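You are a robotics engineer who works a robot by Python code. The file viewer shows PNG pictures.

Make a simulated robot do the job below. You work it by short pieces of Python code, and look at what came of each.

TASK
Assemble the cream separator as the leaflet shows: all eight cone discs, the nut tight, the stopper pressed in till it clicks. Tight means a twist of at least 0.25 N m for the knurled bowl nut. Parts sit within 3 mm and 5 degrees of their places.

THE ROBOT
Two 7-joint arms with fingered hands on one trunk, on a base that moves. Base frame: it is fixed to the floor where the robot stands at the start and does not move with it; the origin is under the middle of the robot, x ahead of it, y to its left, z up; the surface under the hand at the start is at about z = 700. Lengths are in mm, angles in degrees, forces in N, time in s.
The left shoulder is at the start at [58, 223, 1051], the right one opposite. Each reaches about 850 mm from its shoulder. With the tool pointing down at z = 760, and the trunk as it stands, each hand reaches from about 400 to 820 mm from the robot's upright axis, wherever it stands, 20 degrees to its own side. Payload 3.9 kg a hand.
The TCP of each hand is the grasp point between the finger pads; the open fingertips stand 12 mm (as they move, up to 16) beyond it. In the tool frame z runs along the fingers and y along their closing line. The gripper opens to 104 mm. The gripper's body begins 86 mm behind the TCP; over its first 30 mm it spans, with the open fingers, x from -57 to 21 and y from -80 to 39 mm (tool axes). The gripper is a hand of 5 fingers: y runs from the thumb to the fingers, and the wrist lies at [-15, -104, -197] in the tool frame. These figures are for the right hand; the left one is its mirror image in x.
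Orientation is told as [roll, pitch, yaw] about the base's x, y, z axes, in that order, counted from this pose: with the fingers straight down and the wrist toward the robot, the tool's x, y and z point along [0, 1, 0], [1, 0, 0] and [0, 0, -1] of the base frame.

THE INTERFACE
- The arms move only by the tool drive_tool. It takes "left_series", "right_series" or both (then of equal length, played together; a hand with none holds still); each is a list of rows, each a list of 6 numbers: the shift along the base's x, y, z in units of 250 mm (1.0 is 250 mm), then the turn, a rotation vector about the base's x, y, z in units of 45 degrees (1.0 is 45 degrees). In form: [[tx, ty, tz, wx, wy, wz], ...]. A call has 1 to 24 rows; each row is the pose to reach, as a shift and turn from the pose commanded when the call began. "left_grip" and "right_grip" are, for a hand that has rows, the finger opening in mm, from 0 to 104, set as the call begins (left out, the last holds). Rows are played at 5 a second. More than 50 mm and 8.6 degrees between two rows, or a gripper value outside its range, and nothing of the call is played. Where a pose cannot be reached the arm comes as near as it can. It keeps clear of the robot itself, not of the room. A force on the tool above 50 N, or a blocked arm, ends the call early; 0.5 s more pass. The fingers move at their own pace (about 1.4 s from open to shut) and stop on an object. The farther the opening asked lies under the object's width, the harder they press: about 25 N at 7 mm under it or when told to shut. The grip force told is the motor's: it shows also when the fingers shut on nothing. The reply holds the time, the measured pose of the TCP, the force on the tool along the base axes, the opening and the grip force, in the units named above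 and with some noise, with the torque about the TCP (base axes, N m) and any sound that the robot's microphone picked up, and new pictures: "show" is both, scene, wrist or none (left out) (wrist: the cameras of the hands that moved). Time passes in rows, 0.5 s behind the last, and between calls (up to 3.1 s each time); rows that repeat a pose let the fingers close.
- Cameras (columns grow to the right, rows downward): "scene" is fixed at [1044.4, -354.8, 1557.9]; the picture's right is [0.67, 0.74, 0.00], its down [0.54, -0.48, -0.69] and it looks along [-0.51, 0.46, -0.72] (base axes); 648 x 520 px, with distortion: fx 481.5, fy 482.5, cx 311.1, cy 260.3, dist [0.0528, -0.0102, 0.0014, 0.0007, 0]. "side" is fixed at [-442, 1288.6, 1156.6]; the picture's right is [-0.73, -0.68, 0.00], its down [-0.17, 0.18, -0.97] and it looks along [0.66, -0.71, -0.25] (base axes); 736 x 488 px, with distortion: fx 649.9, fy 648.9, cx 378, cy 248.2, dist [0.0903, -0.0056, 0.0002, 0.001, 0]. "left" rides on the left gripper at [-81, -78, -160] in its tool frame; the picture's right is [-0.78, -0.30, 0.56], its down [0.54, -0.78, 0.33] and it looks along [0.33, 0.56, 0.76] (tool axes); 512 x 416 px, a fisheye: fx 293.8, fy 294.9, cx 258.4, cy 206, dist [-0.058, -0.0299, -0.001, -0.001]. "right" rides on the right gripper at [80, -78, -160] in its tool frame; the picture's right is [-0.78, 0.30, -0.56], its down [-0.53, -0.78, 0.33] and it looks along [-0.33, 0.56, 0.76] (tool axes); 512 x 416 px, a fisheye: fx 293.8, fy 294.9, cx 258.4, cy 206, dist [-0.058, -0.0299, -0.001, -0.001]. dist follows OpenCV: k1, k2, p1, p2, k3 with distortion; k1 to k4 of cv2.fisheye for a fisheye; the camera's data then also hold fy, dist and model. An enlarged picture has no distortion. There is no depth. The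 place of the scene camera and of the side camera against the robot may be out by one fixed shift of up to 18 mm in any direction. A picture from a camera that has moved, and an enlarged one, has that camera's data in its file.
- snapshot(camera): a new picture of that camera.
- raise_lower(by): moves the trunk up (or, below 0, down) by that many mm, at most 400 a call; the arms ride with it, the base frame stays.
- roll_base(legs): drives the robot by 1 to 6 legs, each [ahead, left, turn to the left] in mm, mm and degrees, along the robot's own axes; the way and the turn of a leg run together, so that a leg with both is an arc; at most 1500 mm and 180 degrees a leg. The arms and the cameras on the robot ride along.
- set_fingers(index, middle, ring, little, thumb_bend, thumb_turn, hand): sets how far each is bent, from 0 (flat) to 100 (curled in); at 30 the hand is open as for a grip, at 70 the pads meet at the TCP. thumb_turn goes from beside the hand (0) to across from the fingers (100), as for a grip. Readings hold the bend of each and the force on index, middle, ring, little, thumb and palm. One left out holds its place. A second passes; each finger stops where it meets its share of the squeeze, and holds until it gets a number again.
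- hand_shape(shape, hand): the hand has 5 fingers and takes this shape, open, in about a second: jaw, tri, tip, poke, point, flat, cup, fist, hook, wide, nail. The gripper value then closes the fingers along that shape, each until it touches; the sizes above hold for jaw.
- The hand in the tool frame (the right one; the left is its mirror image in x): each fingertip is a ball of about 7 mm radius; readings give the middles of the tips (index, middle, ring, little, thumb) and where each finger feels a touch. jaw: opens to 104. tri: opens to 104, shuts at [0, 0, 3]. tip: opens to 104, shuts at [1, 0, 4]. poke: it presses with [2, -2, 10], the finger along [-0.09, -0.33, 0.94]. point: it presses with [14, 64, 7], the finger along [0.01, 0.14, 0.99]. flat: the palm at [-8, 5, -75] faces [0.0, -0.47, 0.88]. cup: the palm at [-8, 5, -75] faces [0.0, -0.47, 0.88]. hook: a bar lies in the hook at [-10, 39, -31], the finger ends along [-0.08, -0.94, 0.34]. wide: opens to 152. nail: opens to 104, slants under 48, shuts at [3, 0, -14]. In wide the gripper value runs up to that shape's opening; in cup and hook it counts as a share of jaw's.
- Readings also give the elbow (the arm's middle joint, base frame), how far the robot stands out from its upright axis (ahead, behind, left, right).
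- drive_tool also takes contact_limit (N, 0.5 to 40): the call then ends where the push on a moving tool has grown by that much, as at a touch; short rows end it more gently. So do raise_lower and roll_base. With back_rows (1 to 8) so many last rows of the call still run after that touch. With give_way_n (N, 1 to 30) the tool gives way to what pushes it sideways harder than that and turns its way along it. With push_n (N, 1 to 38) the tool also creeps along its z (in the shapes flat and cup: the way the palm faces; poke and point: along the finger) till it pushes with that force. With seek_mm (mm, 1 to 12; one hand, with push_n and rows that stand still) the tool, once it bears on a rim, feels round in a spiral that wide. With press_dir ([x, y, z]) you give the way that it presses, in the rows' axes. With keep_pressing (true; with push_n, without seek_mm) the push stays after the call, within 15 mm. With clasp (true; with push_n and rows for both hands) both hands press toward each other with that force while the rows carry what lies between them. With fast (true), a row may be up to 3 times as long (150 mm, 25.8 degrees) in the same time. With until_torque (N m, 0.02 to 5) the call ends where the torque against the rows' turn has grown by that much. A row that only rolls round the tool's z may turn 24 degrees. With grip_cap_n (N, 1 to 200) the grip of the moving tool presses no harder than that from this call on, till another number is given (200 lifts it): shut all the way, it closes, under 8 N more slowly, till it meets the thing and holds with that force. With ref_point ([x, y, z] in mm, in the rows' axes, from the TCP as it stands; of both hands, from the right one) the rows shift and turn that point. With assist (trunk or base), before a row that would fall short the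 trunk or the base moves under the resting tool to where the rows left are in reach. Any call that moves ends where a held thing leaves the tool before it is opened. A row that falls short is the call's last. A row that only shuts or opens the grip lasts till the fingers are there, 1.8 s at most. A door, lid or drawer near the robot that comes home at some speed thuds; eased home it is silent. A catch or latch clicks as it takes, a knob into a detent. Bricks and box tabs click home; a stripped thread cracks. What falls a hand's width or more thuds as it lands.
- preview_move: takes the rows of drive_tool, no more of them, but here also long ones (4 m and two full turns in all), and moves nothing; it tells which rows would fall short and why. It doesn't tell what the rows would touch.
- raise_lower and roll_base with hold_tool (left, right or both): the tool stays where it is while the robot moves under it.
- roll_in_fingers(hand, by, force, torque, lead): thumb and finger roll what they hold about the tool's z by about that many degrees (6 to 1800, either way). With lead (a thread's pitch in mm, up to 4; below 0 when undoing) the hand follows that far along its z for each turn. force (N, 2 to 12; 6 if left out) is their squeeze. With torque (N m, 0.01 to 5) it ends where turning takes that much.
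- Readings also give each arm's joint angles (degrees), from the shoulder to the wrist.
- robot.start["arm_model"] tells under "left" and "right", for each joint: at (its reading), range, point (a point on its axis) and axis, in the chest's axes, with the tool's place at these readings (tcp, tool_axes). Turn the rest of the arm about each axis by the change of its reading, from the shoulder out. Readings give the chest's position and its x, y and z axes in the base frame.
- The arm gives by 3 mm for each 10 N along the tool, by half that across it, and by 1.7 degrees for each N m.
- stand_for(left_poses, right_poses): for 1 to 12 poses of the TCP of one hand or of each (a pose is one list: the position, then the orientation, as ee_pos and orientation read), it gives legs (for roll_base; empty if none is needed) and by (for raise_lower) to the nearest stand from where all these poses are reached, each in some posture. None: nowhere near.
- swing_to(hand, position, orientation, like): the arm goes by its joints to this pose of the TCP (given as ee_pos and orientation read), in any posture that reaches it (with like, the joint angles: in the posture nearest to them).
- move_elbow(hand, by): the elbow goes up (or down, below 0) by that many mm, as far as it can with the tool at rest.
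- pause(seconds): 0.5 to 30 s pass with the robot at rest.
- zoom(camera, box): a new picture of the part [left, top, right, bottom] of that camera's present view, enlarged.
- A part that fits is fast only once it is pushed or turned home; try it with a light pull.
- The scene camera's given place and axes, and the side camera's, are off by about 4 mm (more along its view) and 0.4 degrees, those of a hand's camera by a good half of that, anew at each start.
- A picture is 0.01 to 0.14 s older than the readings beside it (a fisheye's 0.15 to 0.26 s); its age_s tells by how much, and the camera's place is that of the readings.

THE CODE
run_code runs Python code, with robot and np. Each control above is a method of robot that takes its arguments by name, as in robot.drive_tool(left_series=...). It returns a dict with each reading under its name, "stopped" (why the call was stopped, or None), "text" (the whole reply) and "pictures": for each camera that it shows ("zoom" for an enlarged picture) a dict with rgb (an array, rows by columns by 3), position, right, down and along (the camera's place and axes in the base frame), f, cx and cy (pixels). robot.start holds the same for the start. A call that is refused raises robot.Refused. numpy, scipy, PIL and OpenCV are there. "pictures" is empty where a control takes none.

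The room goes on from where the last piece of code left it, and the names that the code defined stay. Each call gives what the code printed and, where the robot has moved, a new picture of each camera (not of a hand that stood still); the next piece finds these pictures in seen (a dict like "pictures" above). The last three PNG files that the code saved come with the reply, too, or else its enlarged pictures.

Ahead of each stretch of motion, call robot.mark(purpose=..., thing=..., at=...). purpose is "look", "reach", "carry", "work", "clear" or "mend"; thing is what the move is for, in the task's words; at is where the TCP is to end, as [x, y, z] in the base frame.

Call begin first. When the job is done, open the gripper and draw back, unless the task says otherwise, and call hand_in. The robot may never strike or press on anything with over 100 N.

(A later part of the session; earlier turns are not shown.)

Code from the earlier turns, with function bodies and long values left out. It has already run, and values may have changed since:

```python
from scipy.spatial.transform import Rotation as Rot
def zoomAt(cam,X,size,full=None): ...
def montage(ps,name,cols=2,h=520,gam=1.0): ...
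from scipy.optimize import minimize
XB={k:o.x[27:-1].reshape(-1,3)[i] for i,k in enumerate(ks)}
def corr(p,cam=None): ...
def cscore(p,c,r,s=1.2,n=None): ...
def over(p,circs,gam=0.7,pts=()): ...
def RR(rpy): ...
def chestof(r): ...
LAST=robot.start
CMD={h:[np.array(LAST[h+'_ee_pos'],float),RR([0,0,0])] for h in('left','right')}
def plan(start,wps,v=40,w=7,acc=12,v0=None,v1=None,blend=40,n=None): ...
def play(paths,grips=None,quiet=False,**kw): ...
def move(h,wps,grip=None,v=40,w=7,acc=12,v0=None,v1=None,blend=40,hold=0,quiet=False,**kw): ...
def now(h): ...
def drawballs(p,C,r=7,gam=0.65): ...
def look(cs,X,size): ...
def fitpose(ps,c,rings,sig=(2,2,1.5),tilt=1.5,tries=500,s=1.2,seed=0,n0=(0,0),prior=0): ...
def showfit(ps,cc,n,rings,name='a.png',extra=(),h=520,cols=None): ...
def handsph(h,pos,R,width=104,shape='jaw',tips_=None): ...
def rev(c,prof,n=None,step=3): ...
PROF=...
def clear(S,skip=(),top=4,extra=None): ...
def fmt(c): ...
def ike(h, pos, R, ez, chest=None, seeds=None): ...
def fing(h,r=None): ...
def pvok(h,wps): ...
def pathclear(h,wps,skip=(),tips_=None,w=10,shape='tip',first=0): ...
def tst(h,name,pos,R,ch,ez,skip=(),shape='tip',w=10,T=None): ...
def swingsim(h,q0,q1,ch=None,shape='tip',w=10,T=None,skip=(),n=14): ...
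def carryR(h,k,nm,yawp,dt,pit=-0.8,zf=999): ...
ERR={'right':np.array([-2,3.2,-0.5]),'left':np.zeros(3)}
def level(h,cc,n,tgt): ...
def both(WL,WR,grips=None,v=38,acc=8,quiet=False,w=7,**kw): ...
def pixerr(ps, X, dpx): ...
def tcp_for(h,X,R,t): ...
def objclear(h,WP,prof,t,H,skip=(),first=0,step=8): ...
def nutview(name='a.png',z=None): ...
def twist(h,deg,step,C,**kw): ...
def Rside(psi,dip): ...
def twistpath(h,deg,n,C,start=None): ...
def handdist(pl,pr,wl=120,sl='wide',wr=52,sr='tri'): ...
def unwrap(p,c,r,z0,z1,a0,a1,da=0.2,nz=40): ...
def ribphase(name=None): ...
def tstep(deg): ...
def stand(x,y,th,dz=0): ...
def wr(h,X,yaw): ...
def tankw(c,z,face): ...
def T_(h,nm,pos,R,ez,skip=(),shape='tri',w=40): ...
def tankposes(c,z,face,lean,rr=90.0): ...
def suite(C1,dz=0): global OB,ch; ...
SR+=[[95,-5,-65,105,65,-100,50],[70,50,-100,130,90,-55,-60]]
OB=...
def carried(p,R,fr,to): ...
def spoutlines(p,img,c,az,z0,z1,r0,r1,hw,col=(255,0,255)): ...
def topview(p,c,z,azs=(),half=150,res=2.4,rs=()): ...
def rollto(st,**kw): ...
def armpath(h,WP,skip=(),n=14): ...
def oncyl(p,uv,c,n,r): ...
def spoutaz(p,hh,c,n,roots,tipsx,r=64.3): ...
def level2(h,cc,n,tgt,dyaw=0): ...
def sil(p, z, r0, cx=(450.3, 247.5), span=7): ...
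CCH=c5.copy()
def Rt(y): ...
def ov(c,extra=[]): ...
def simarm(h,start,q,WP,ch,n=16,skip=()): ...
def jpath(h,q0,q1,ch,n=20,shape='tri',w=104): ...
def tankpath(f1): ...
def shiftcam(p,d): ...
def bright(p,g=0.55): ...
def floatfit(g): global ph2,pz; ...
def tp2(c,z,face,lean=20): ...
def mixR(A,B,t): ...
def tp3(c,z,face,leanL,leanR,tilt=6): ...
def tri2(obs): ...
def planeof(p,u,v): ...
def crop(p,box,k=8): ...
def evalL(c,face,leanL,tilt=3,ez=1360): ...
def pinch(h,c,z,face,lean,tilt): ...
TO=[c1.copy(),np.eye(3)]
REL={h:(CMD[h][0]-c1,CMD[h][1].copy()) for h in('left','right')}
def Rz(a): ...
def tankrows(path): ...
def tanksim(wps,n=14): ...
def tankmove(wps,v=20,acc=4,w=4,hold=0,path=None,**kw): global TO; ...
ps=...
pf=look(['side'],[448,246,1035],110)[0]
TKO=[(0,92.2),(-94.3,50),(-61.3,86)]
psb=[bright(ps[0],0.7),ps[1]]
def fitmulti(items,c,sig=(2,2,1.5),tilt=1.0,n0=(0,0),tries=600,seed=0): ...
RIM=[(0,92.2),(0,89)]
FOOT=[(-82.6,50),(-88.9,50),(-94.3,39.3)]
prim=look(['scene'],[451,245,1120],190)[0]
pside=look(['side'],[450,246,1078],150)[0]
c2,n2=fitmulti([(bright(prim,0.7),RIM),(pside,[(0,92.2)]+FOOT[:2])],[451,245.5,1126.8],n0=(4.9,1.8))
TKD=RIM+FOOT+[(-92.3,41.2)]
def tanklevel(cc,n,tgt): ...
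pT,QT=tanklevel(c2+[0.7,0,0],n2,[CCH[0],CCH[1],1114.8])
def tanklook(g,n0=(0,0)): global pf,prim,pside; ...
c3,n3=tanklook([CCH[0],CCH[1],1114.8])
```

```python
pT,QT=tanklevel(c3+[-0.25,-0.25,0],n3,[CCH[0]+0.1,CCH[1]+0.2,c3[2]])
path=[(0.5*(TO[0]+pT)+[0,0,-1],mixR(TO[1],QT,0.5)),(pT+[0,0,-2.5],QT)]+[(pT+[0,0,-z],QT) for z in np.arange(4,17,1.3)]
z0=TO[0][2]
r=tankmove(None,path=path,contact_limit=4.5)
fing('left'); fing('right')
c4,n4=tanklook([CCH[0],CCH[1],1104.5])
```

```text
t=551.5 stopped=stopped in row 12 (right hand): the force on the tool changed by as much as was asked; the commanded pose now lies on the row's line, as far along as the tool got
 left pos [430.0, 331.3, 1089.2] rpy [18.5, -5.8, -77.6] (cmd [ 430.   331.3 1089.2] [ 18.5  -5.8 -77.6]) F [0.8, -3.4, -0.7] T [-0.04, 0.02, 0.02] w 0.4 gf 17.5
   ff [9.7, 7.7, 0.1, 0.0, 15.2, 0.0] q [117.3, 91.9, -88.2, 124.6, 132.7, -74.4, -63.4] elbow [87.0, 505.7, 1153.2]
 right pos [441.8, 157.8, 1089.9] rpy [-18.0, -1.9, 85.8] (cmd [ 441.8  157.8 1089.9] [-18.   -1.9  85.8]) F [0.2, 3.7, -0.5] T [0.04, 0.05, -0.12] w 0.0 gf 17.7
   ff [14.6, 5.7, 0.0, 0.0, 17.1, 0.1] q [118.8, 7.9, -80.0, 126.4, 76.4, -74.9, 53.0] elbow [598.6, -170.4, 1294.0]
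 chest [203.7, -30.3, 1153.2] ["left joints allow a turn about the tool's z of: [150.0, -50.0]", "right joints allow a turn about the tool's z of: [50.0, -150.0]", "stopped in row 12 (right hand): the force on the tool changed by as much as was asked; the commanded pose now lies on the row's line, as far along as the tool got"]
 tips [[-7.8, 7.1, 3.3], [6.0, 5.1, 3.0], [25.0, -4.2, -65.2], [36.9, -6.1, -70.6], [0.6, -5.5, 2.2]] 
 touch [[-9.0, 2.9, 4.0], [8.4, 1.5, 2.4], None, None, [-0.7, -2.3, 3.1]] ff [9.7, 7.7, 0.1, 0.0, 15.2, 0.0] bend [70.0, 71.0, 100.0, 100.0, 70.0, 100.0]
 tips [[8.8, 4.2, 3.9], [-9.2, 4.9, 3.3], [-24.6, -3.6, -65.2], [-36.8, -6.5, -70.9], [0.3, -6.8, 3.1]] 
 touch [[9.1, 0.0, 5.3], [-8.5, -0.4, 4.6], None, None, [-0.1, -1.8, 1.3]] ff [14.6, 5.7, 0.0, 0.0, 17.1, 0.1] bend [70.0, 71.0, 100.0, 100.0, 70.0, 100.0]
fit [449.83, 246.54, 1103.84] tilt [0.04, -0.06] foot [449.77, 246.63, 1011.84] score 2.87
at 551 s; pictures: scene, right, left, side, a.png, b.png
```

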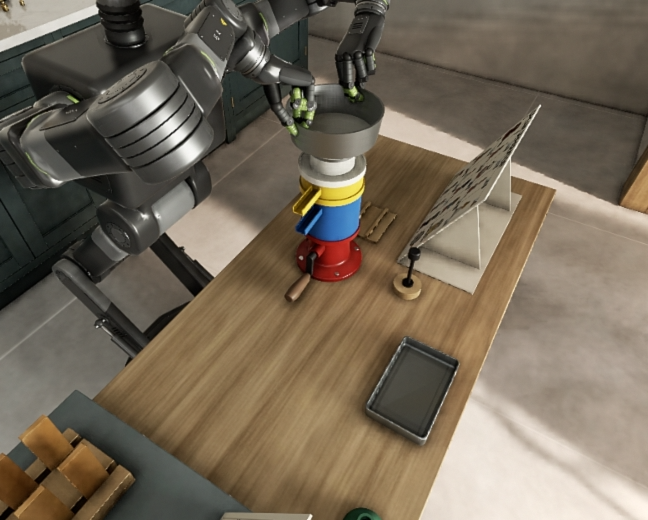

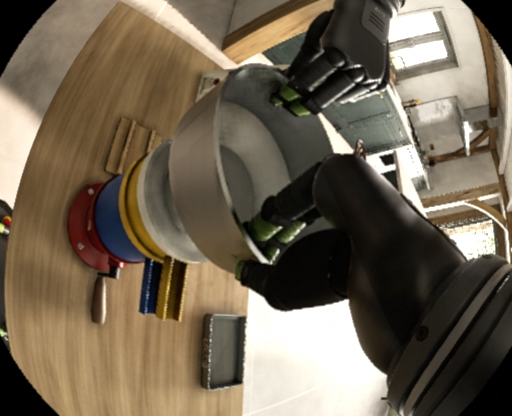

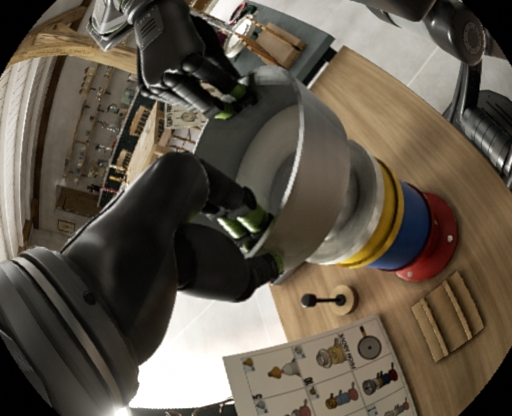

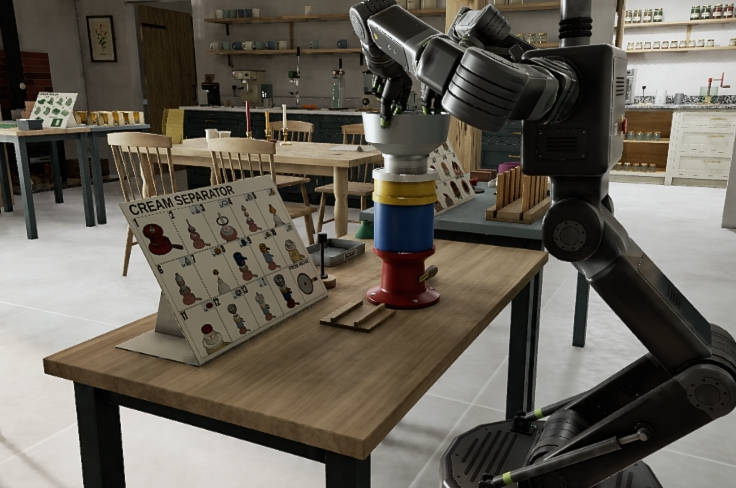

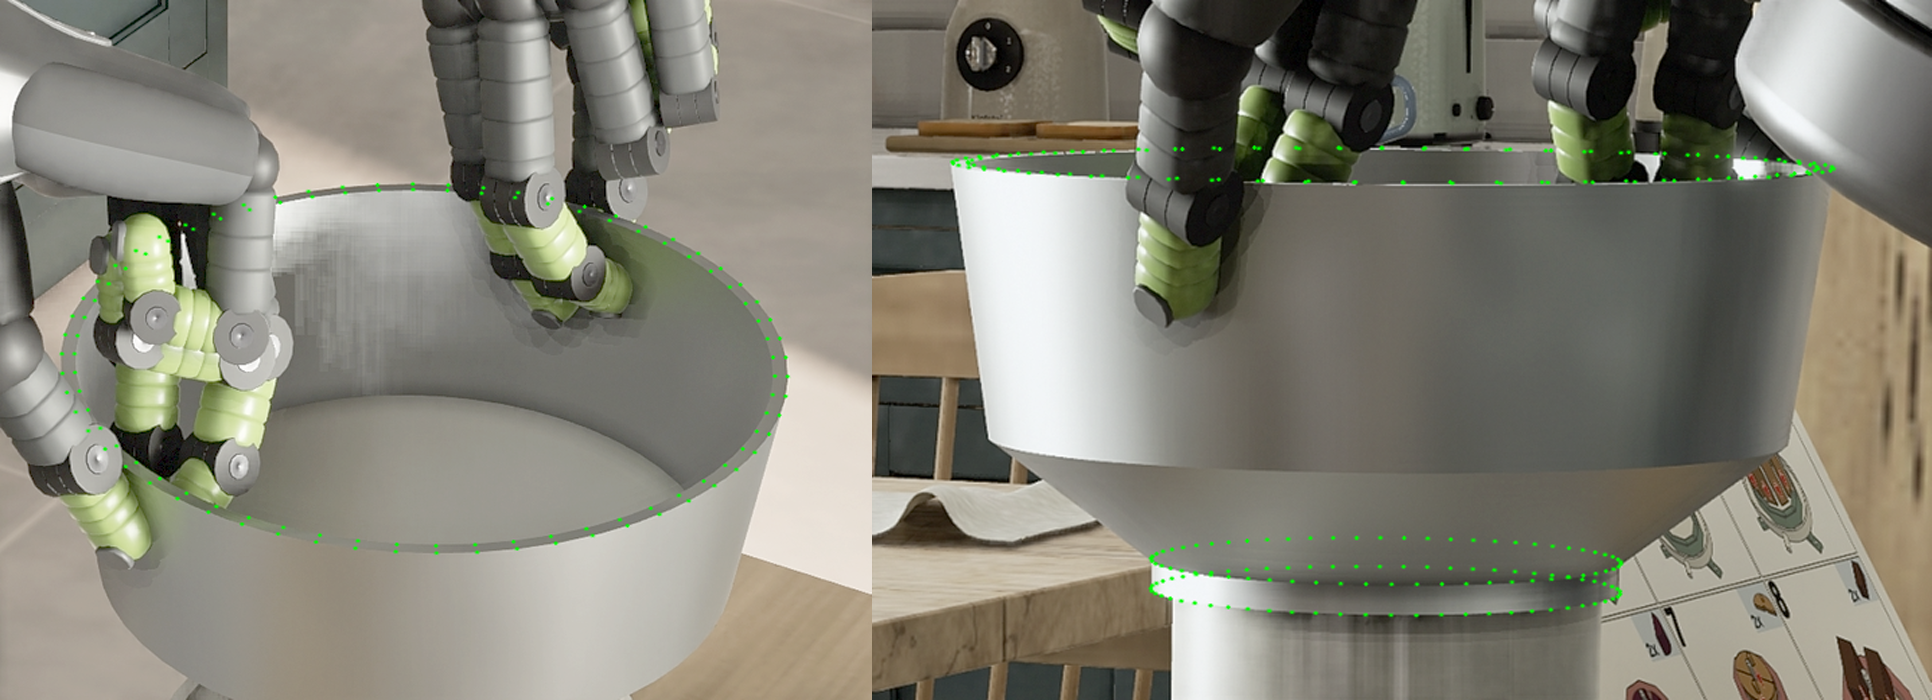

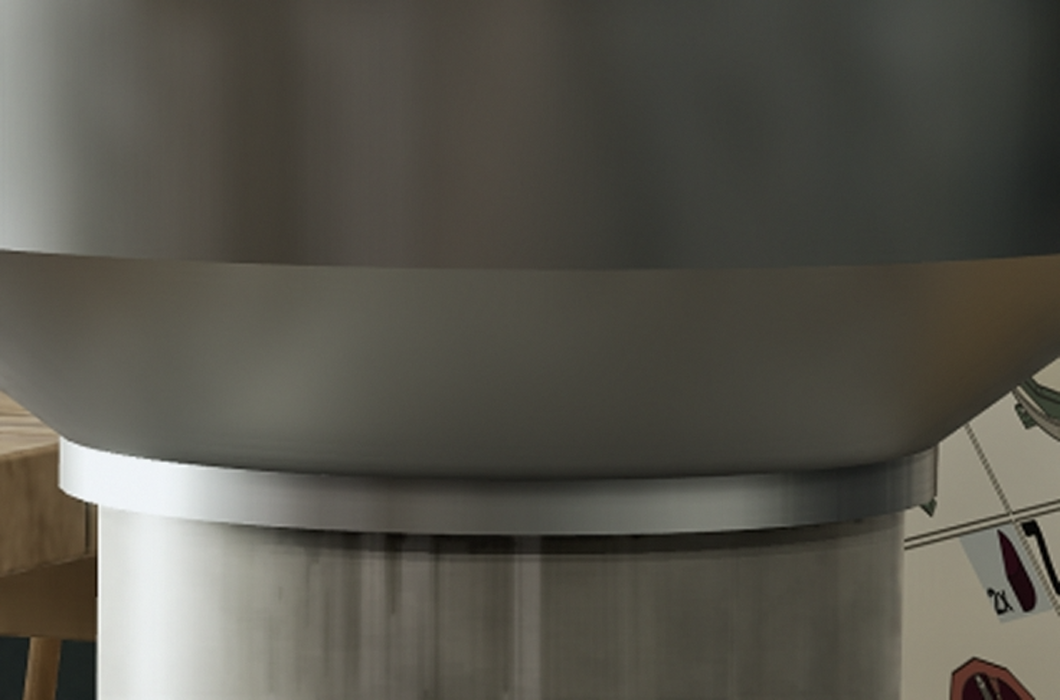

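```python
CTK=c4.copy()
PROF['tank']=[(39,0),(41.2,2),(41.2,5.4),(50,5.4),(50,11.7),(84,35),(92.2,94.3),(88.8,94.3),(81,35),(45,12),(0,12)]
OB['tank']=rev([CTK[0],CTK[1],CTK[2]-94.3],PROF['tank'])
cs=XB['stopper']
ps=look(['scene','side'],cs+[0,0,-60],150)
ST=[(-1,13),(-22,13),(-102.5,13),(-107.4,13)]
c_,n_=fitpose(ps,cs,ST,sig=(1,1,0.7),tilt=0.7)
montage([over(bright(p,0.6),[(c_+n_*dz,r_,n_) for dz,r_ in ST]) for p in ps],'a.png',cols=2,h=750)
ch=chestof(LAST)
for shape in('tri','tip'):
  for yaw in (85,100,115,130,145):
    for tilt in (0,):
        R_=RR([0,0,yaw])@Rot.from_euler('x',-2.5,degrees=True).as_matrix(); p=cs+[0,0,-9]-R_@np.array([0,-1,3.4])
        cl=[clear(handsph('right',p+[0,0,dz],R_,38,shape),('stopper','stand','table'),2) for dz in (0,25,60,120)]
        q,e,P=ike('right',p,R_,1085,ch,SR)
        print(shape,yaw,[fmt(x) for x in cl],'e%.1f'%e,q.round().astype(int).tolist())
```

```text
fit [645.87, 310.04, 828.07] tilt [0.46, -1.33] score 2.59
tri 85 ['stack:11 leaflet:12', 'tank:13 leaflet:16', 'tank:-4 leaflet:29', 'tank:-10 leaflet:52'] e0.0 [82, -5, -100, 59, 87, -37, -3]
tri 100 ['leaflet:11 stack:40', 'leaflet:21 tank:35', 'tank:25 leaflet:33', 'tank:18 leaflet:58'] e0.0 [82, -8, -100, 49, 109, -42, -36]
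tri 115 ['leaflet:18 stack:73', 'leaflet:26 tank:64', 'leaflet:40 tank:57', 'tank:51 leaflet:63'] e0.0 [82, -15, -101, 32, 127, -54, -65]
tri 130 ['leaflet:25 tank:104', 'leaflet:33 tank:95', 'leaflet:42 tank:89', 'leaflet:64 tank:83'] e13.2 [79, -20, -90, 20, 121, -67, -83]
tri 145 ['leaflet:24 stack:99', 'leaflet:31 stack:99', 'leaflet:42 stack:94', 'leaflet:66 stack:94'] e33.9 [79, -20, -90, 21, 121, -74, -95]
tip 85 ['stack:11 leaflet:19', 'tank:13 stack:21', 'tank:-4 leaflet:37', 'tank:-10 leaflet:62'] e0.0 [82, -5, -100, 59, 87, -37, -3]
tip 100 ['leaflet:22 stack:40', 'leaflet:30 tank:35', 'tank:25 leaflet:44', 'tank:18 leaflet:66'] e0.0 [82, -8, -100, 49, 109, -42, -36]
tip 115 ['leaflet:29 stack:73', 'leaflet:37 tank:64', 'leaflet:46 tank:57', 'tank:51 leaflet:65'] e0.0 [82, -15, -101, 32, 127, -54, -65]
tip 130 ['leaflet:28 tank:104', 'leaflet:33 tank:95', 'leaflet:42 tank:89', 'leaflet:64 tank:83'] e13.2 [79, -20, -90, 20, 121, -67, -83]
tip 145 ['leaflet:24 stack:103', 'leaflet:31 stack:102', 'leaflet:42 stack:98', 'leaflet:66 tank:94'] e33.9 [79, -20, -90, 21, 121, -74, -95]
at 551 s; pictures: none, as the robot has not moved
```

```python
now('left'); pl_=corr(zoomAt('left',cs+[0,0,-60],170))
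def cropw(im,f=0.5):
    w=im.shape[1]; return im[:,int(w*(0.5-f/2)):int(w*(0.5+f/2))]
montage([cropw(bright(p,0.55)['rgb']) for p in ps]+[bright(pl_,0.6)['rgb']],'a.png',cols=3,h=640)
pk=look(['side'],cs+[0,0,-12],50)[0]; pb_=look(['side'],cs+[0,0,-108],50)[0]; pk2=look(['scene'],cs+[0,0,-12],50)[0]
montage([over(bright(p,0.5),[(cs+[0,0,dz],r_,np.array([0,0,1.])) for dz,r_ in ST]) for p in (pk,pb_,pk2)],'b.png',cols=3,h=420)
```

```text
at 551 s; pictures: a.png, b.png
```

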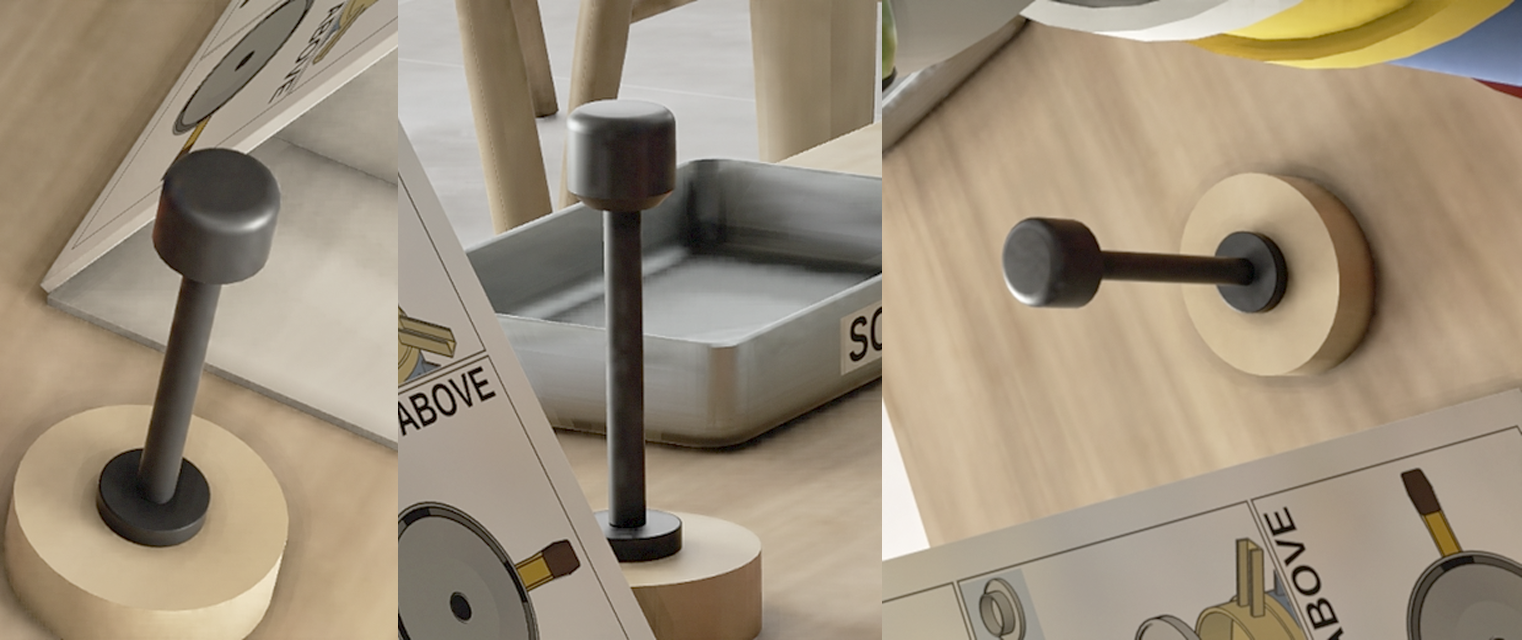

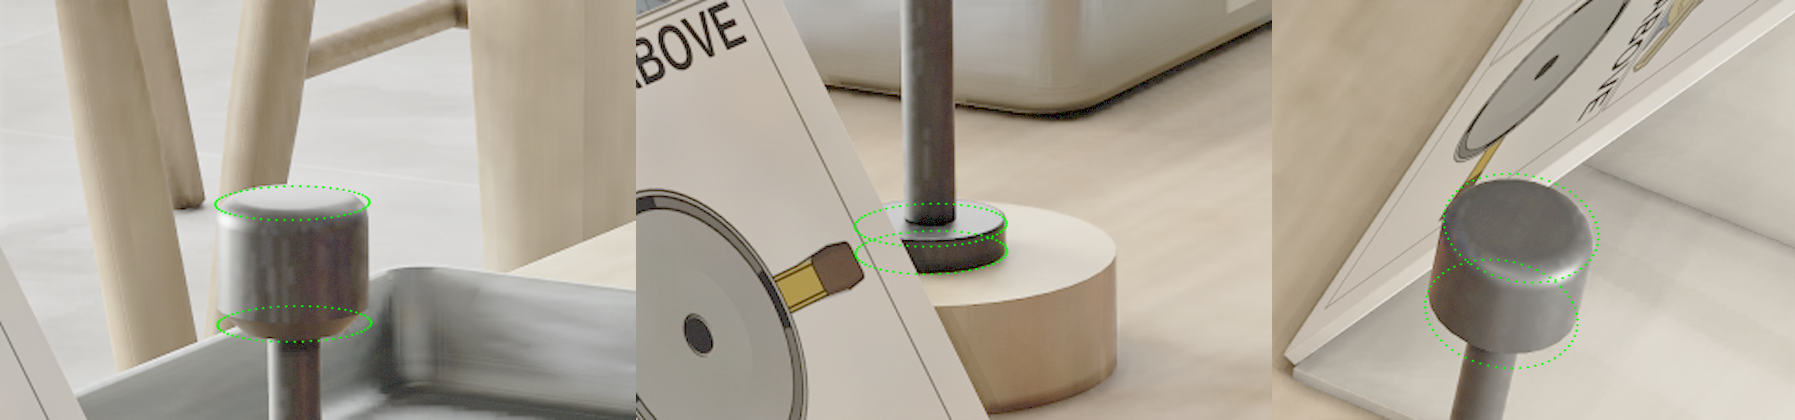

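```python
Rs=RR([0,0,108])@Rot.from_euler('x',-2.5,degrees=True).as_matrix()
ERR['right']=np.array([-2.6,3.4,-0.3]); ERR['left']=np.array([-2.6,1.5,0.3])
pS=tcp_for('right',cs+[0,0,-10],Rs,[0,-1.2,3.3]); print(pS)
pl0,Rl0=[x.copy() for x in CMD['left']]; pr0,Rr0=[x.copy() for x in CMD['right']]
plU=pl0+[0,2,42]; prU=pr0+[0,-2,42]
WLp=[(plU+[-8,40,14],Rl0,25),(np.array([385,480,1140.]),RR([0,0,-45]))]
WRp=[(prU+[45,-8,14],Rr0,25),(np.array([625,180,1120.]),mixR(Rr0,Rs,0.75),80),(pS+[8,-38,150],Rs,50),(pS+[0,0,34],Rs,12),(pS,Rs)]
sv=(CMD['left'],CMD['right']); CMD['left']=[plU,Rl0]; CMD['right']=[prU,Rr0]
print(pathclear('left',WLp,w=30,shape='tri'),pathclear('right',WRp,skip=('stopper','stand'),w=40,shape='tri',first=3),pathclear('right',WRp[:-1],w=40,shape='tri'))
CMD['left'],CMD['right']=sv
print(pvok('left',[(plU,Rl0)]+WLp),pvok('right',[(prU,Rr0)]+WRp))
for a_ in armpath('right',[(prU,Rr0)]+WRp,n=10,skip=('stopper',)): print(a_)
for a_ in armpath('left',[(plU,Rl0)]+WLp,n=4): print(a_)
```

```text
[647.7 309.8 821.4]
(22.3, 'tank', 0) (15.8, 'leaflet', 34) (20.8, 'stopper', 32)
True True
([592, -173, 1305], 'tank', 186, -75)
([600, -204, 1300], 'tank', 212, -75)
([621, -225, 1252], 'tank', 210, -70)
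([631, -214, 1209], 'tank', 211, -70)
([632, -182, 1174], 'tank', 188, -69)
([625, -148, 1143], 'tank', 156, -66)
([612, -115, 1114], 'tank', 133, -63)
([596, -90, 1084], 'tank', 119, -59)
([579, -71, 1064], 'tank', 116, -55)
([575, -67, 1057], 'tank', 117, -53)
([96, 510, 1165], 'tank', 144, -80)
([86, 508, 1160], 'tank', 144, -91)
([83, 507, 1158], 'tank', 144, -97)
([83, 507, 1159], 'tank', 144, -100)
at 551 s; pictures: scene, side
```

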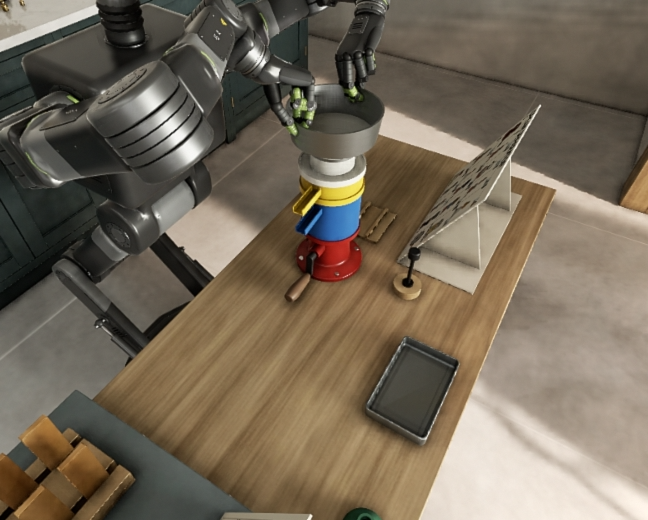

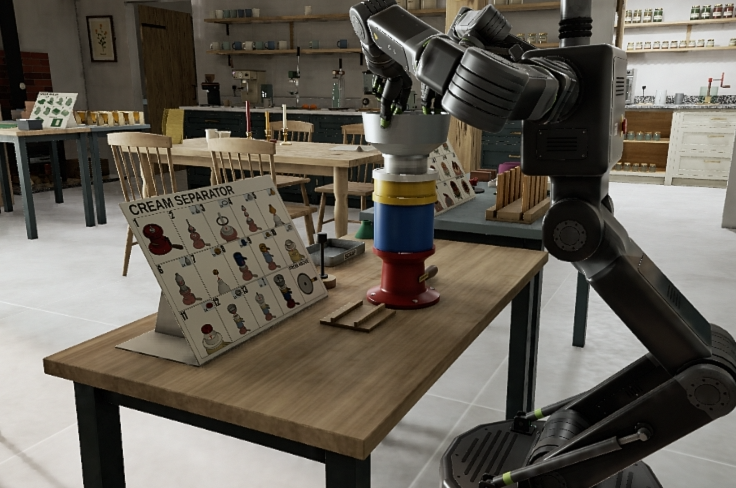

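```python
robot.mark(purpose='clear',thing='tank',at=prU.tolist())
a_=[(pl0,Rl0)]*2+plan(CMD['left'],[(plU,Rl0)],n=4); b_=[(pr0,Rr0)]*2+plan(CMD['right'],[(prU,Rr0)],n=4)
r=play({'left':a_,'right':b_},{'left':28,'right':28},quiet=True)
print(r['stopped'],r['left_force'],r['right_force'])
c5,n5=tanklook([CTK[0],CTK[1],1103.8])
if r['stopped'] is None and np.linalg.norm(c5-CTK)<2.5:
    WLp=[(plU+[-8,40,14],Rl0,25),(np.array([385,480,1140.]),RR([8,0,-62]))]
    robot.mark(purpose='reach',thing='stopper',at=pS.tolist())
    WRh=WRp[:3]+[(pS+[0,0,32],Rs)]
    b_=plan(CMD['right'],WRh,v=34,acc=6); a_=plan(CMD['left'],WLp,v=26,acc=6)
    r=play({'left':a_,'right':b_},{'left':50,'right':42})
    T=np.array(LAST['right_fingertips'])@CMD['right'][1].T+CMD['right'][0]+ERR['right']; print(T[[0,1,4]])
    ps=look(['scene','side','right'],cs+[0,0,14],90)
    montage([drawballs(p,T[[0,1,4]]) for p in ps[:2]]+[bright(ps[2],0.6)['rgb']],'c.png',cols=3,h=520)
```

```text
None [0.4, 0.3, -0.1] [-0.3, 0.0, -0.4]
fit [449.93, 246.58, 1103.77] tilt [-0.03, -0.09] foot [449.99, 246.73, 1011.77] score 3.24
t=559.8 stopped=None
 left pos [385.9, 477.8, 1139.1] rpy [8.1, 0.4, -62.3] (cmd [ 385.  480. 1140.] [  8.   0. -62.]) F [-0.3, -0.5, -0.5] T [0.03, -0.02, 0.03] w 48.9 gf 0.0
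   ff [0.0, 0.1, 0.0, 0.0, 0.1, 0.0] q [118.9, 90.9, -79.3, 98.9, 128.1, -102.4, -58.9] elbow [89.6, 507.7, 1159.7]
 right pos [650.4, 308.0, 853.3] rpy [-0.1, -2.3, 108.2] (cmd [647.7 309.8 853.4] [ -0.   -2.5 108. ]) F [0.0, -0.6, 0.1] T [-0.02, -0.04, 0.01] w 41.3 gf 0.1
   ff [0.1, 0.0, 0.0, 0.0, 0.0, 0.0] q [78.8, -8.0, -83.6, 46.4, 101.0, -55.8, -45.9] elbow [584.9, -76.9, 1075.2]
 chest [204.9, -30.6, 1153.7] ["left joints allow a turn about the tool's z of: [30.0, -120.0]", "right joints allow a turn about the tool's z of: [110.0, -20.0]"]
[[627.3 336.9 851. ]
 [645.3 343.2 850.3]
 [654.1 285.6 848.9]]
at 560 s; pictures: scene, right, left, side, a.png, b.png, c.png
```

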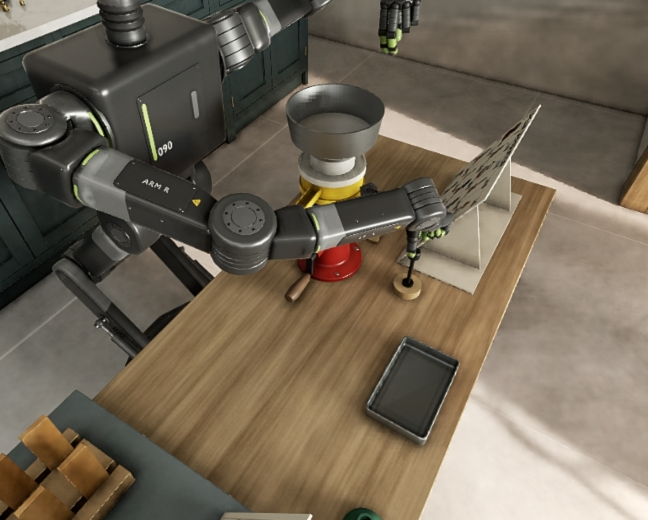

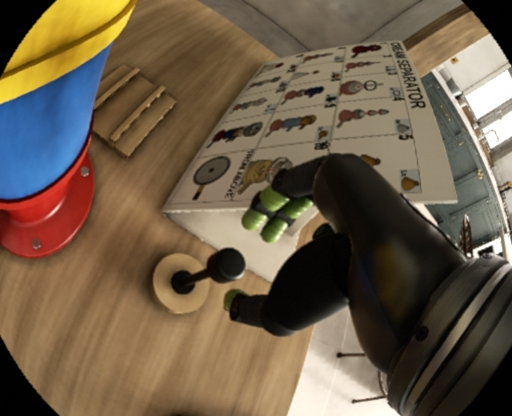

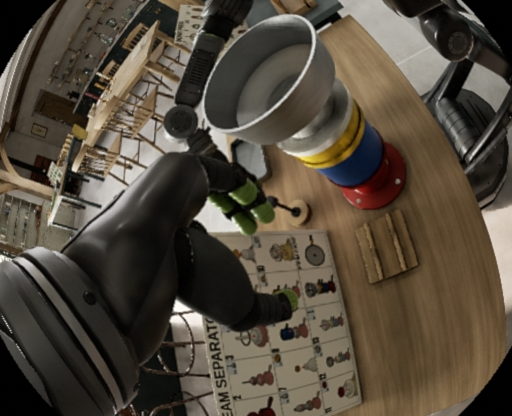

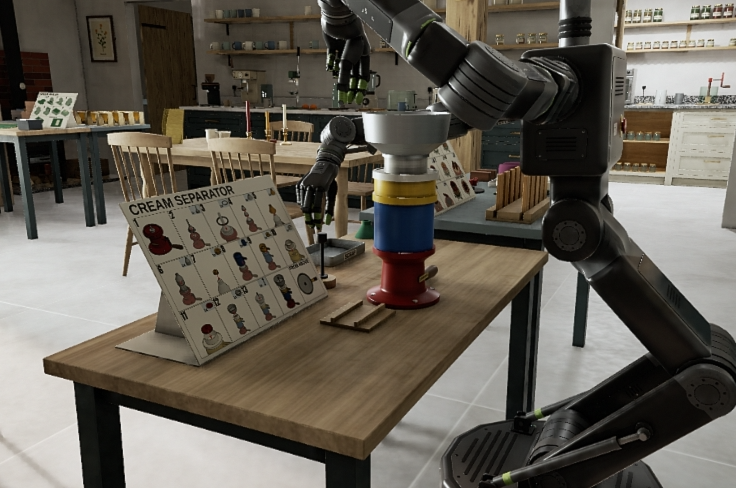

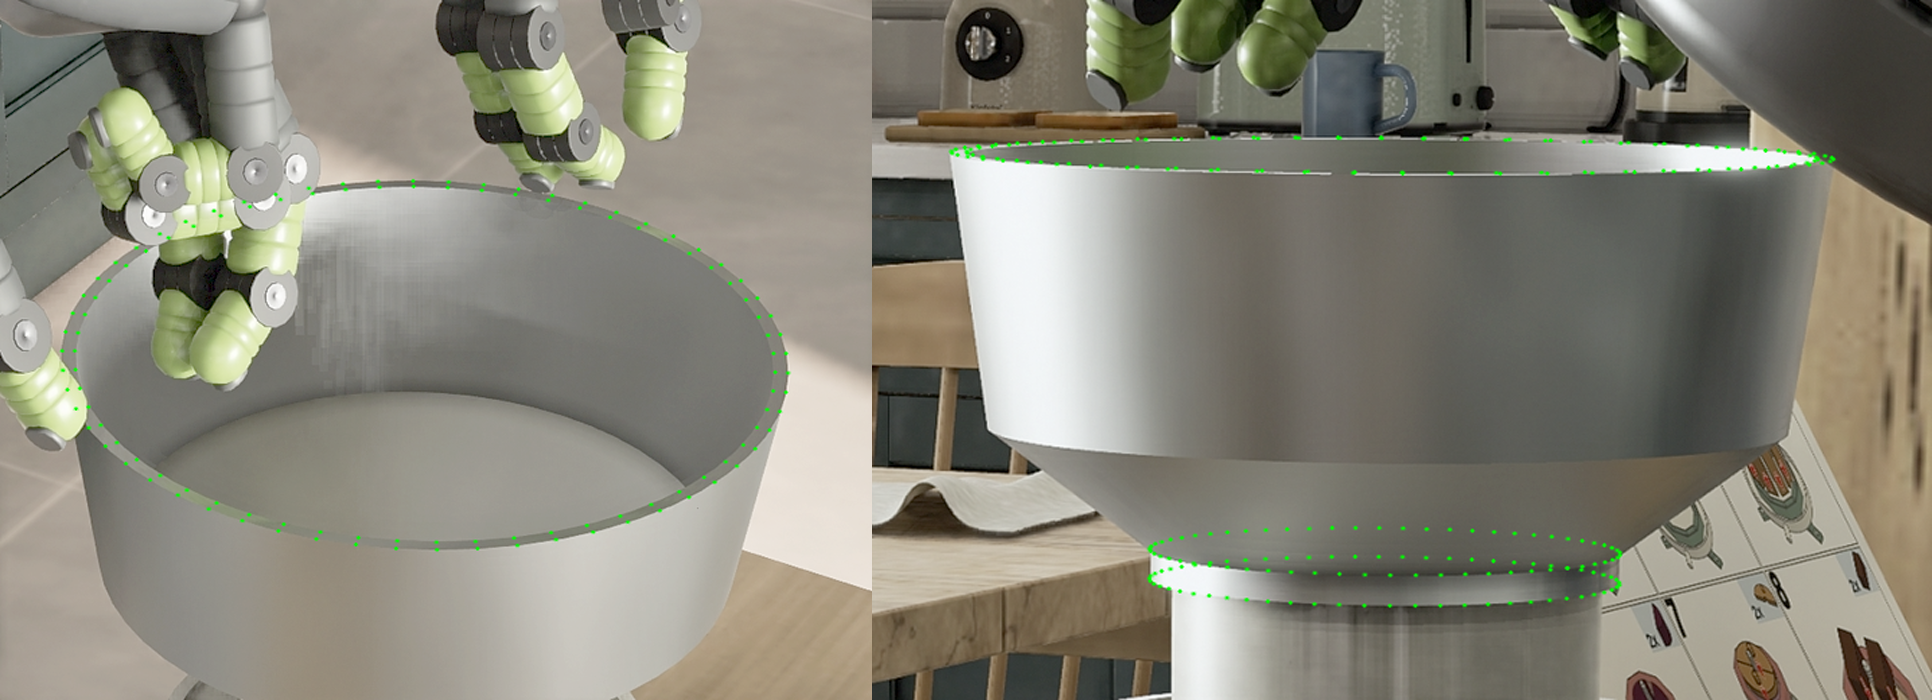

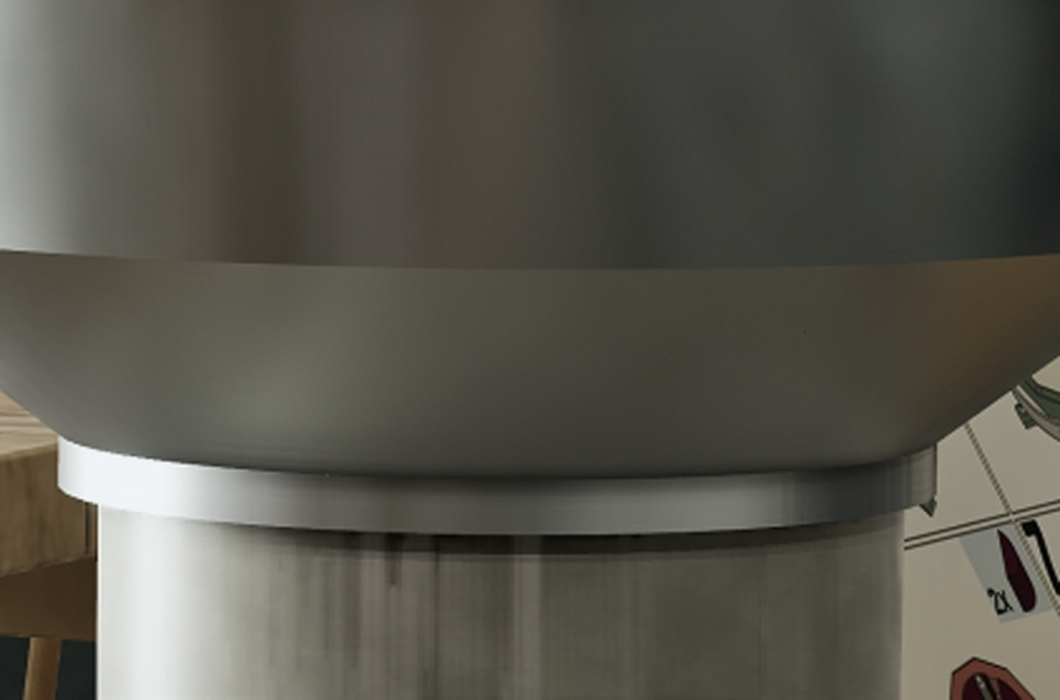

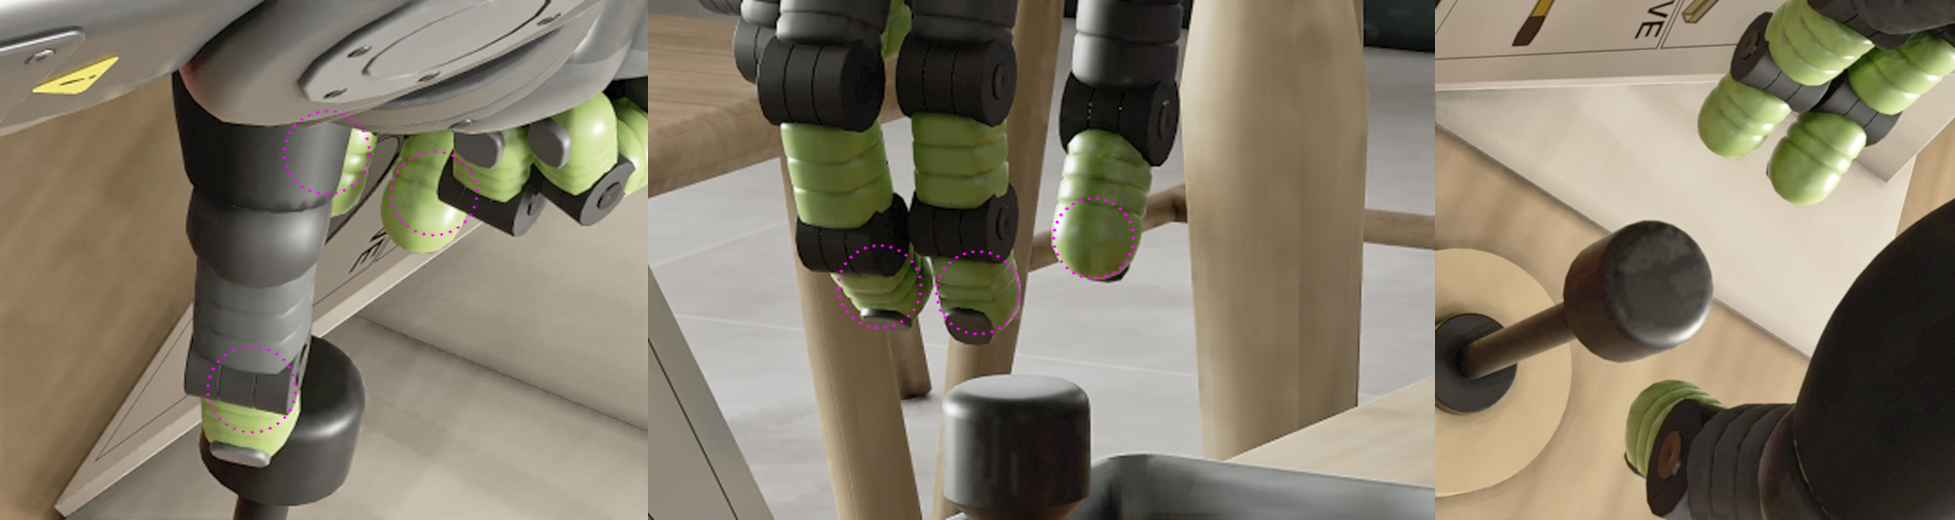

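```python
CTK=c5.copy()
dE=np.array([2.8,-3.2,0.]); ERR['right']=ERR['right']+dE
pS=tcp_for('right',cs+[0,0,-10],Rs,[0,-1.2,3.3])
r=move('right',[(pS+[0,0,18],Rs,6),(pS,Rs)],v=10,acc=4,grip=38)
T=np.array(LAST['right_fingertips'])@CMD['right'][1].T+CMD['right'][0]+ERR['right']; print(T[[0,1,4]])
ps=look(['scene','side','right'],cs+[0,0,-5],80)
montage([drawballs(p,T[[0,1,4]]) for p in ps[:2]]+[bright(ps[2],0.6)['rgb']],'c.png',cols=3,h=520)
```

```text
t=561.2 stopped=None
 right pos [648.1, 310.1, 821.0] rpy [-0.1, -2.3, 108.2] (cmd [644.9 313.  821.4] [ -0.   -2.5 108. ]) F [0.0, 0.8, 0.0] T [0.0, 0.0, 0.0] w 37.7 gf 0.0
   ff [0.0, 0.0, 0.0, 0.1, 0.0, 0.0] q [75.4, -9.7, -83.6, 43.1, 99.8, -54.0, -48.8] elbow [577.0, -68.3, 1052.2]
 chest [204.9, -30.6, 1153.7] ["right joints allow a turn about the tool's z of: [110.0, -10.0]"]
[[628.6 335.7 818.2]
 [645.  341.1 818.9]
 [653.4 287.3 817. ]]
at 561 s; pictures: scene, right, side, c.png
```

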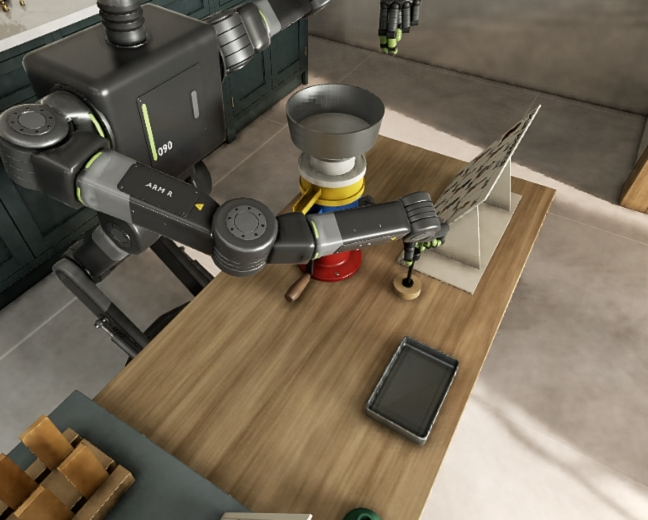

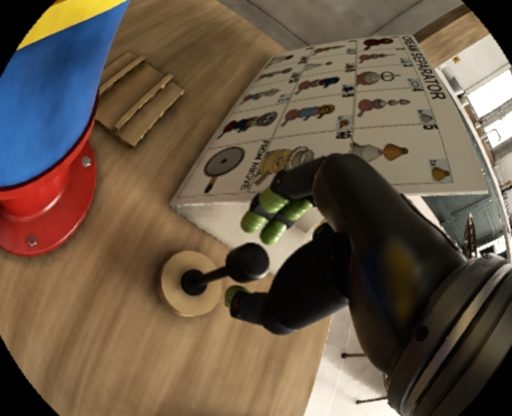

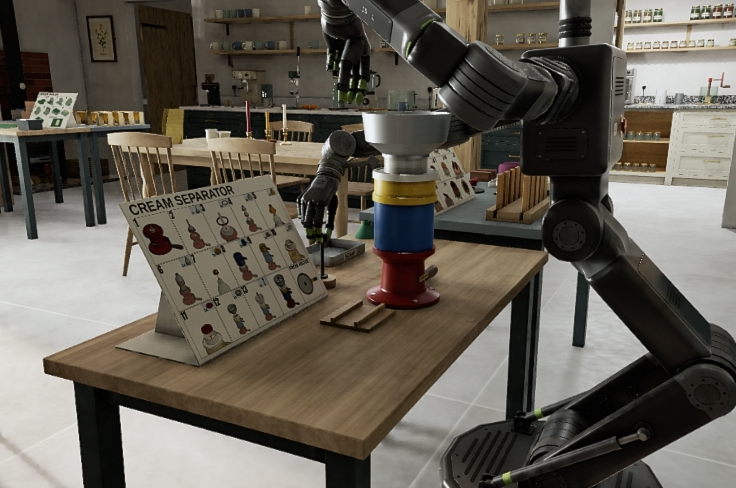

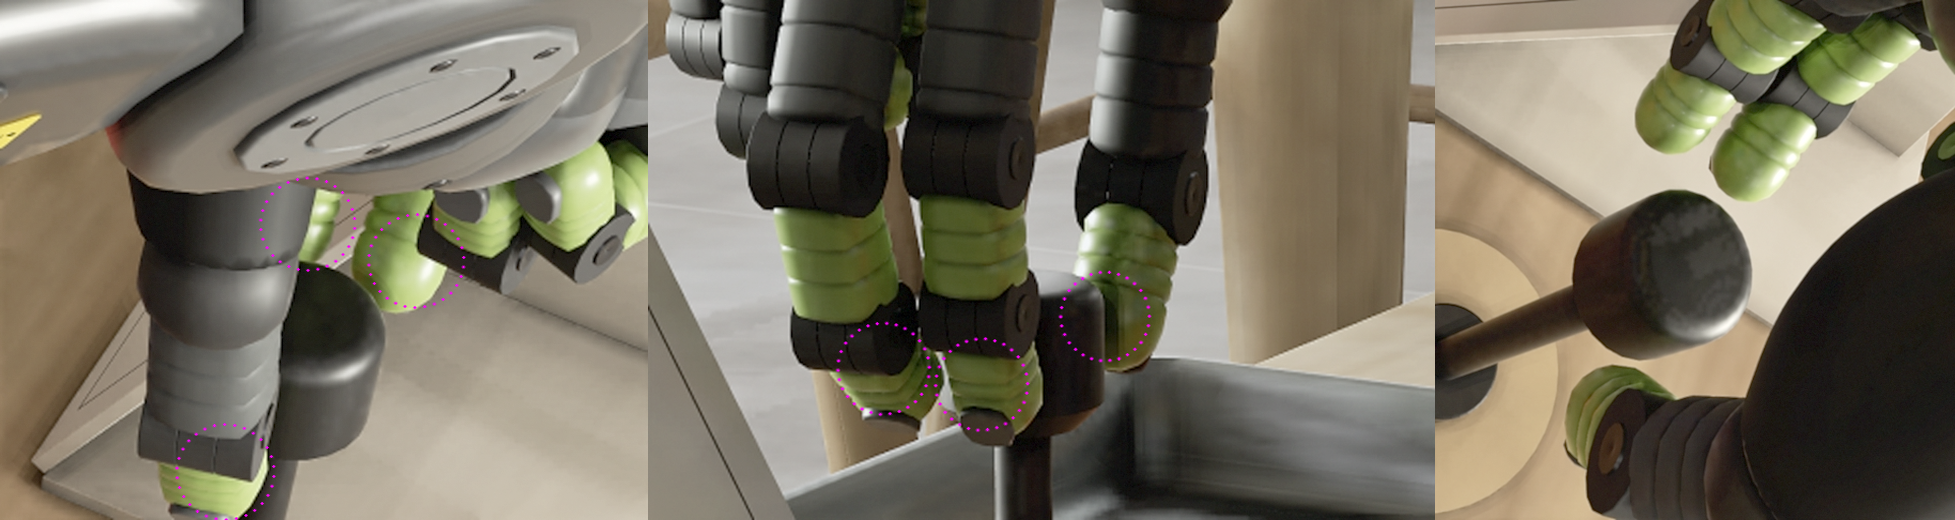

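```python
ERR['right']=ERR['right']+np.array([-1.5,-1.2,-0.8])
pS=tcp_for('right',cs+[0,0,-10.3],Rs,[0,-1.2,3.3])
r=play({'right':[(pS,Rs)]*3},{'right':8},grip_cap_n=12)
fing('right')
ps=look(['scene','side','right'],cs+[0,0,-55],160)
montage([cropw(bright(p,0.55)['rgb'],0.6) for p in ps[:2]]+[bright(ps[2],0.6)['rgb']],'a.png',cols=3,h=620)
```

```text
t=562.8 stopped=None
 right pos [648.8, 313.1, 821.0] rpy [-0.1, -2.3, 108.2] (cmd [646.4 314.2 821.9] [ -0.   -2.5 108. ]) F [0.2, -0.9, -0.9] T [-0.01, 0.02, -0.01] w 16.9 gf 12.0
   ff [6.4, 5.1, 0.1, 0.1, 11.3, 0.1] q [75.4, -10.5, -83.3, 41.6, 100.1, -54.4, -49.7] elbow [575.6, -63.8, 1058.6]
 chest [204.8, -30.6, 1153.7] ["right joints allow a turn about the tool's z of: [110.0, -10.0]"]
 tips [[9.1, 14.9, 3.7], [-9.2, 14.2, 4.5], [-24.4, -7.0, -62.5], [-36.3, -6.6, -69.4], [-0.3, -17.4, 3.3]] 
 touch [[7.4, 9.5, 3.9], [-7.1, 9.6, 4.2], None, None, [-0.1, -13.4, 3.9]] ff [6.4, 5.1, 0.1, 0.1, 11.3, 0.1] bend [64.0, 65.0, 100.0, 100.0, 62.0, 100.0]
at 563 s; pictures: scene, right, side, a.png
```

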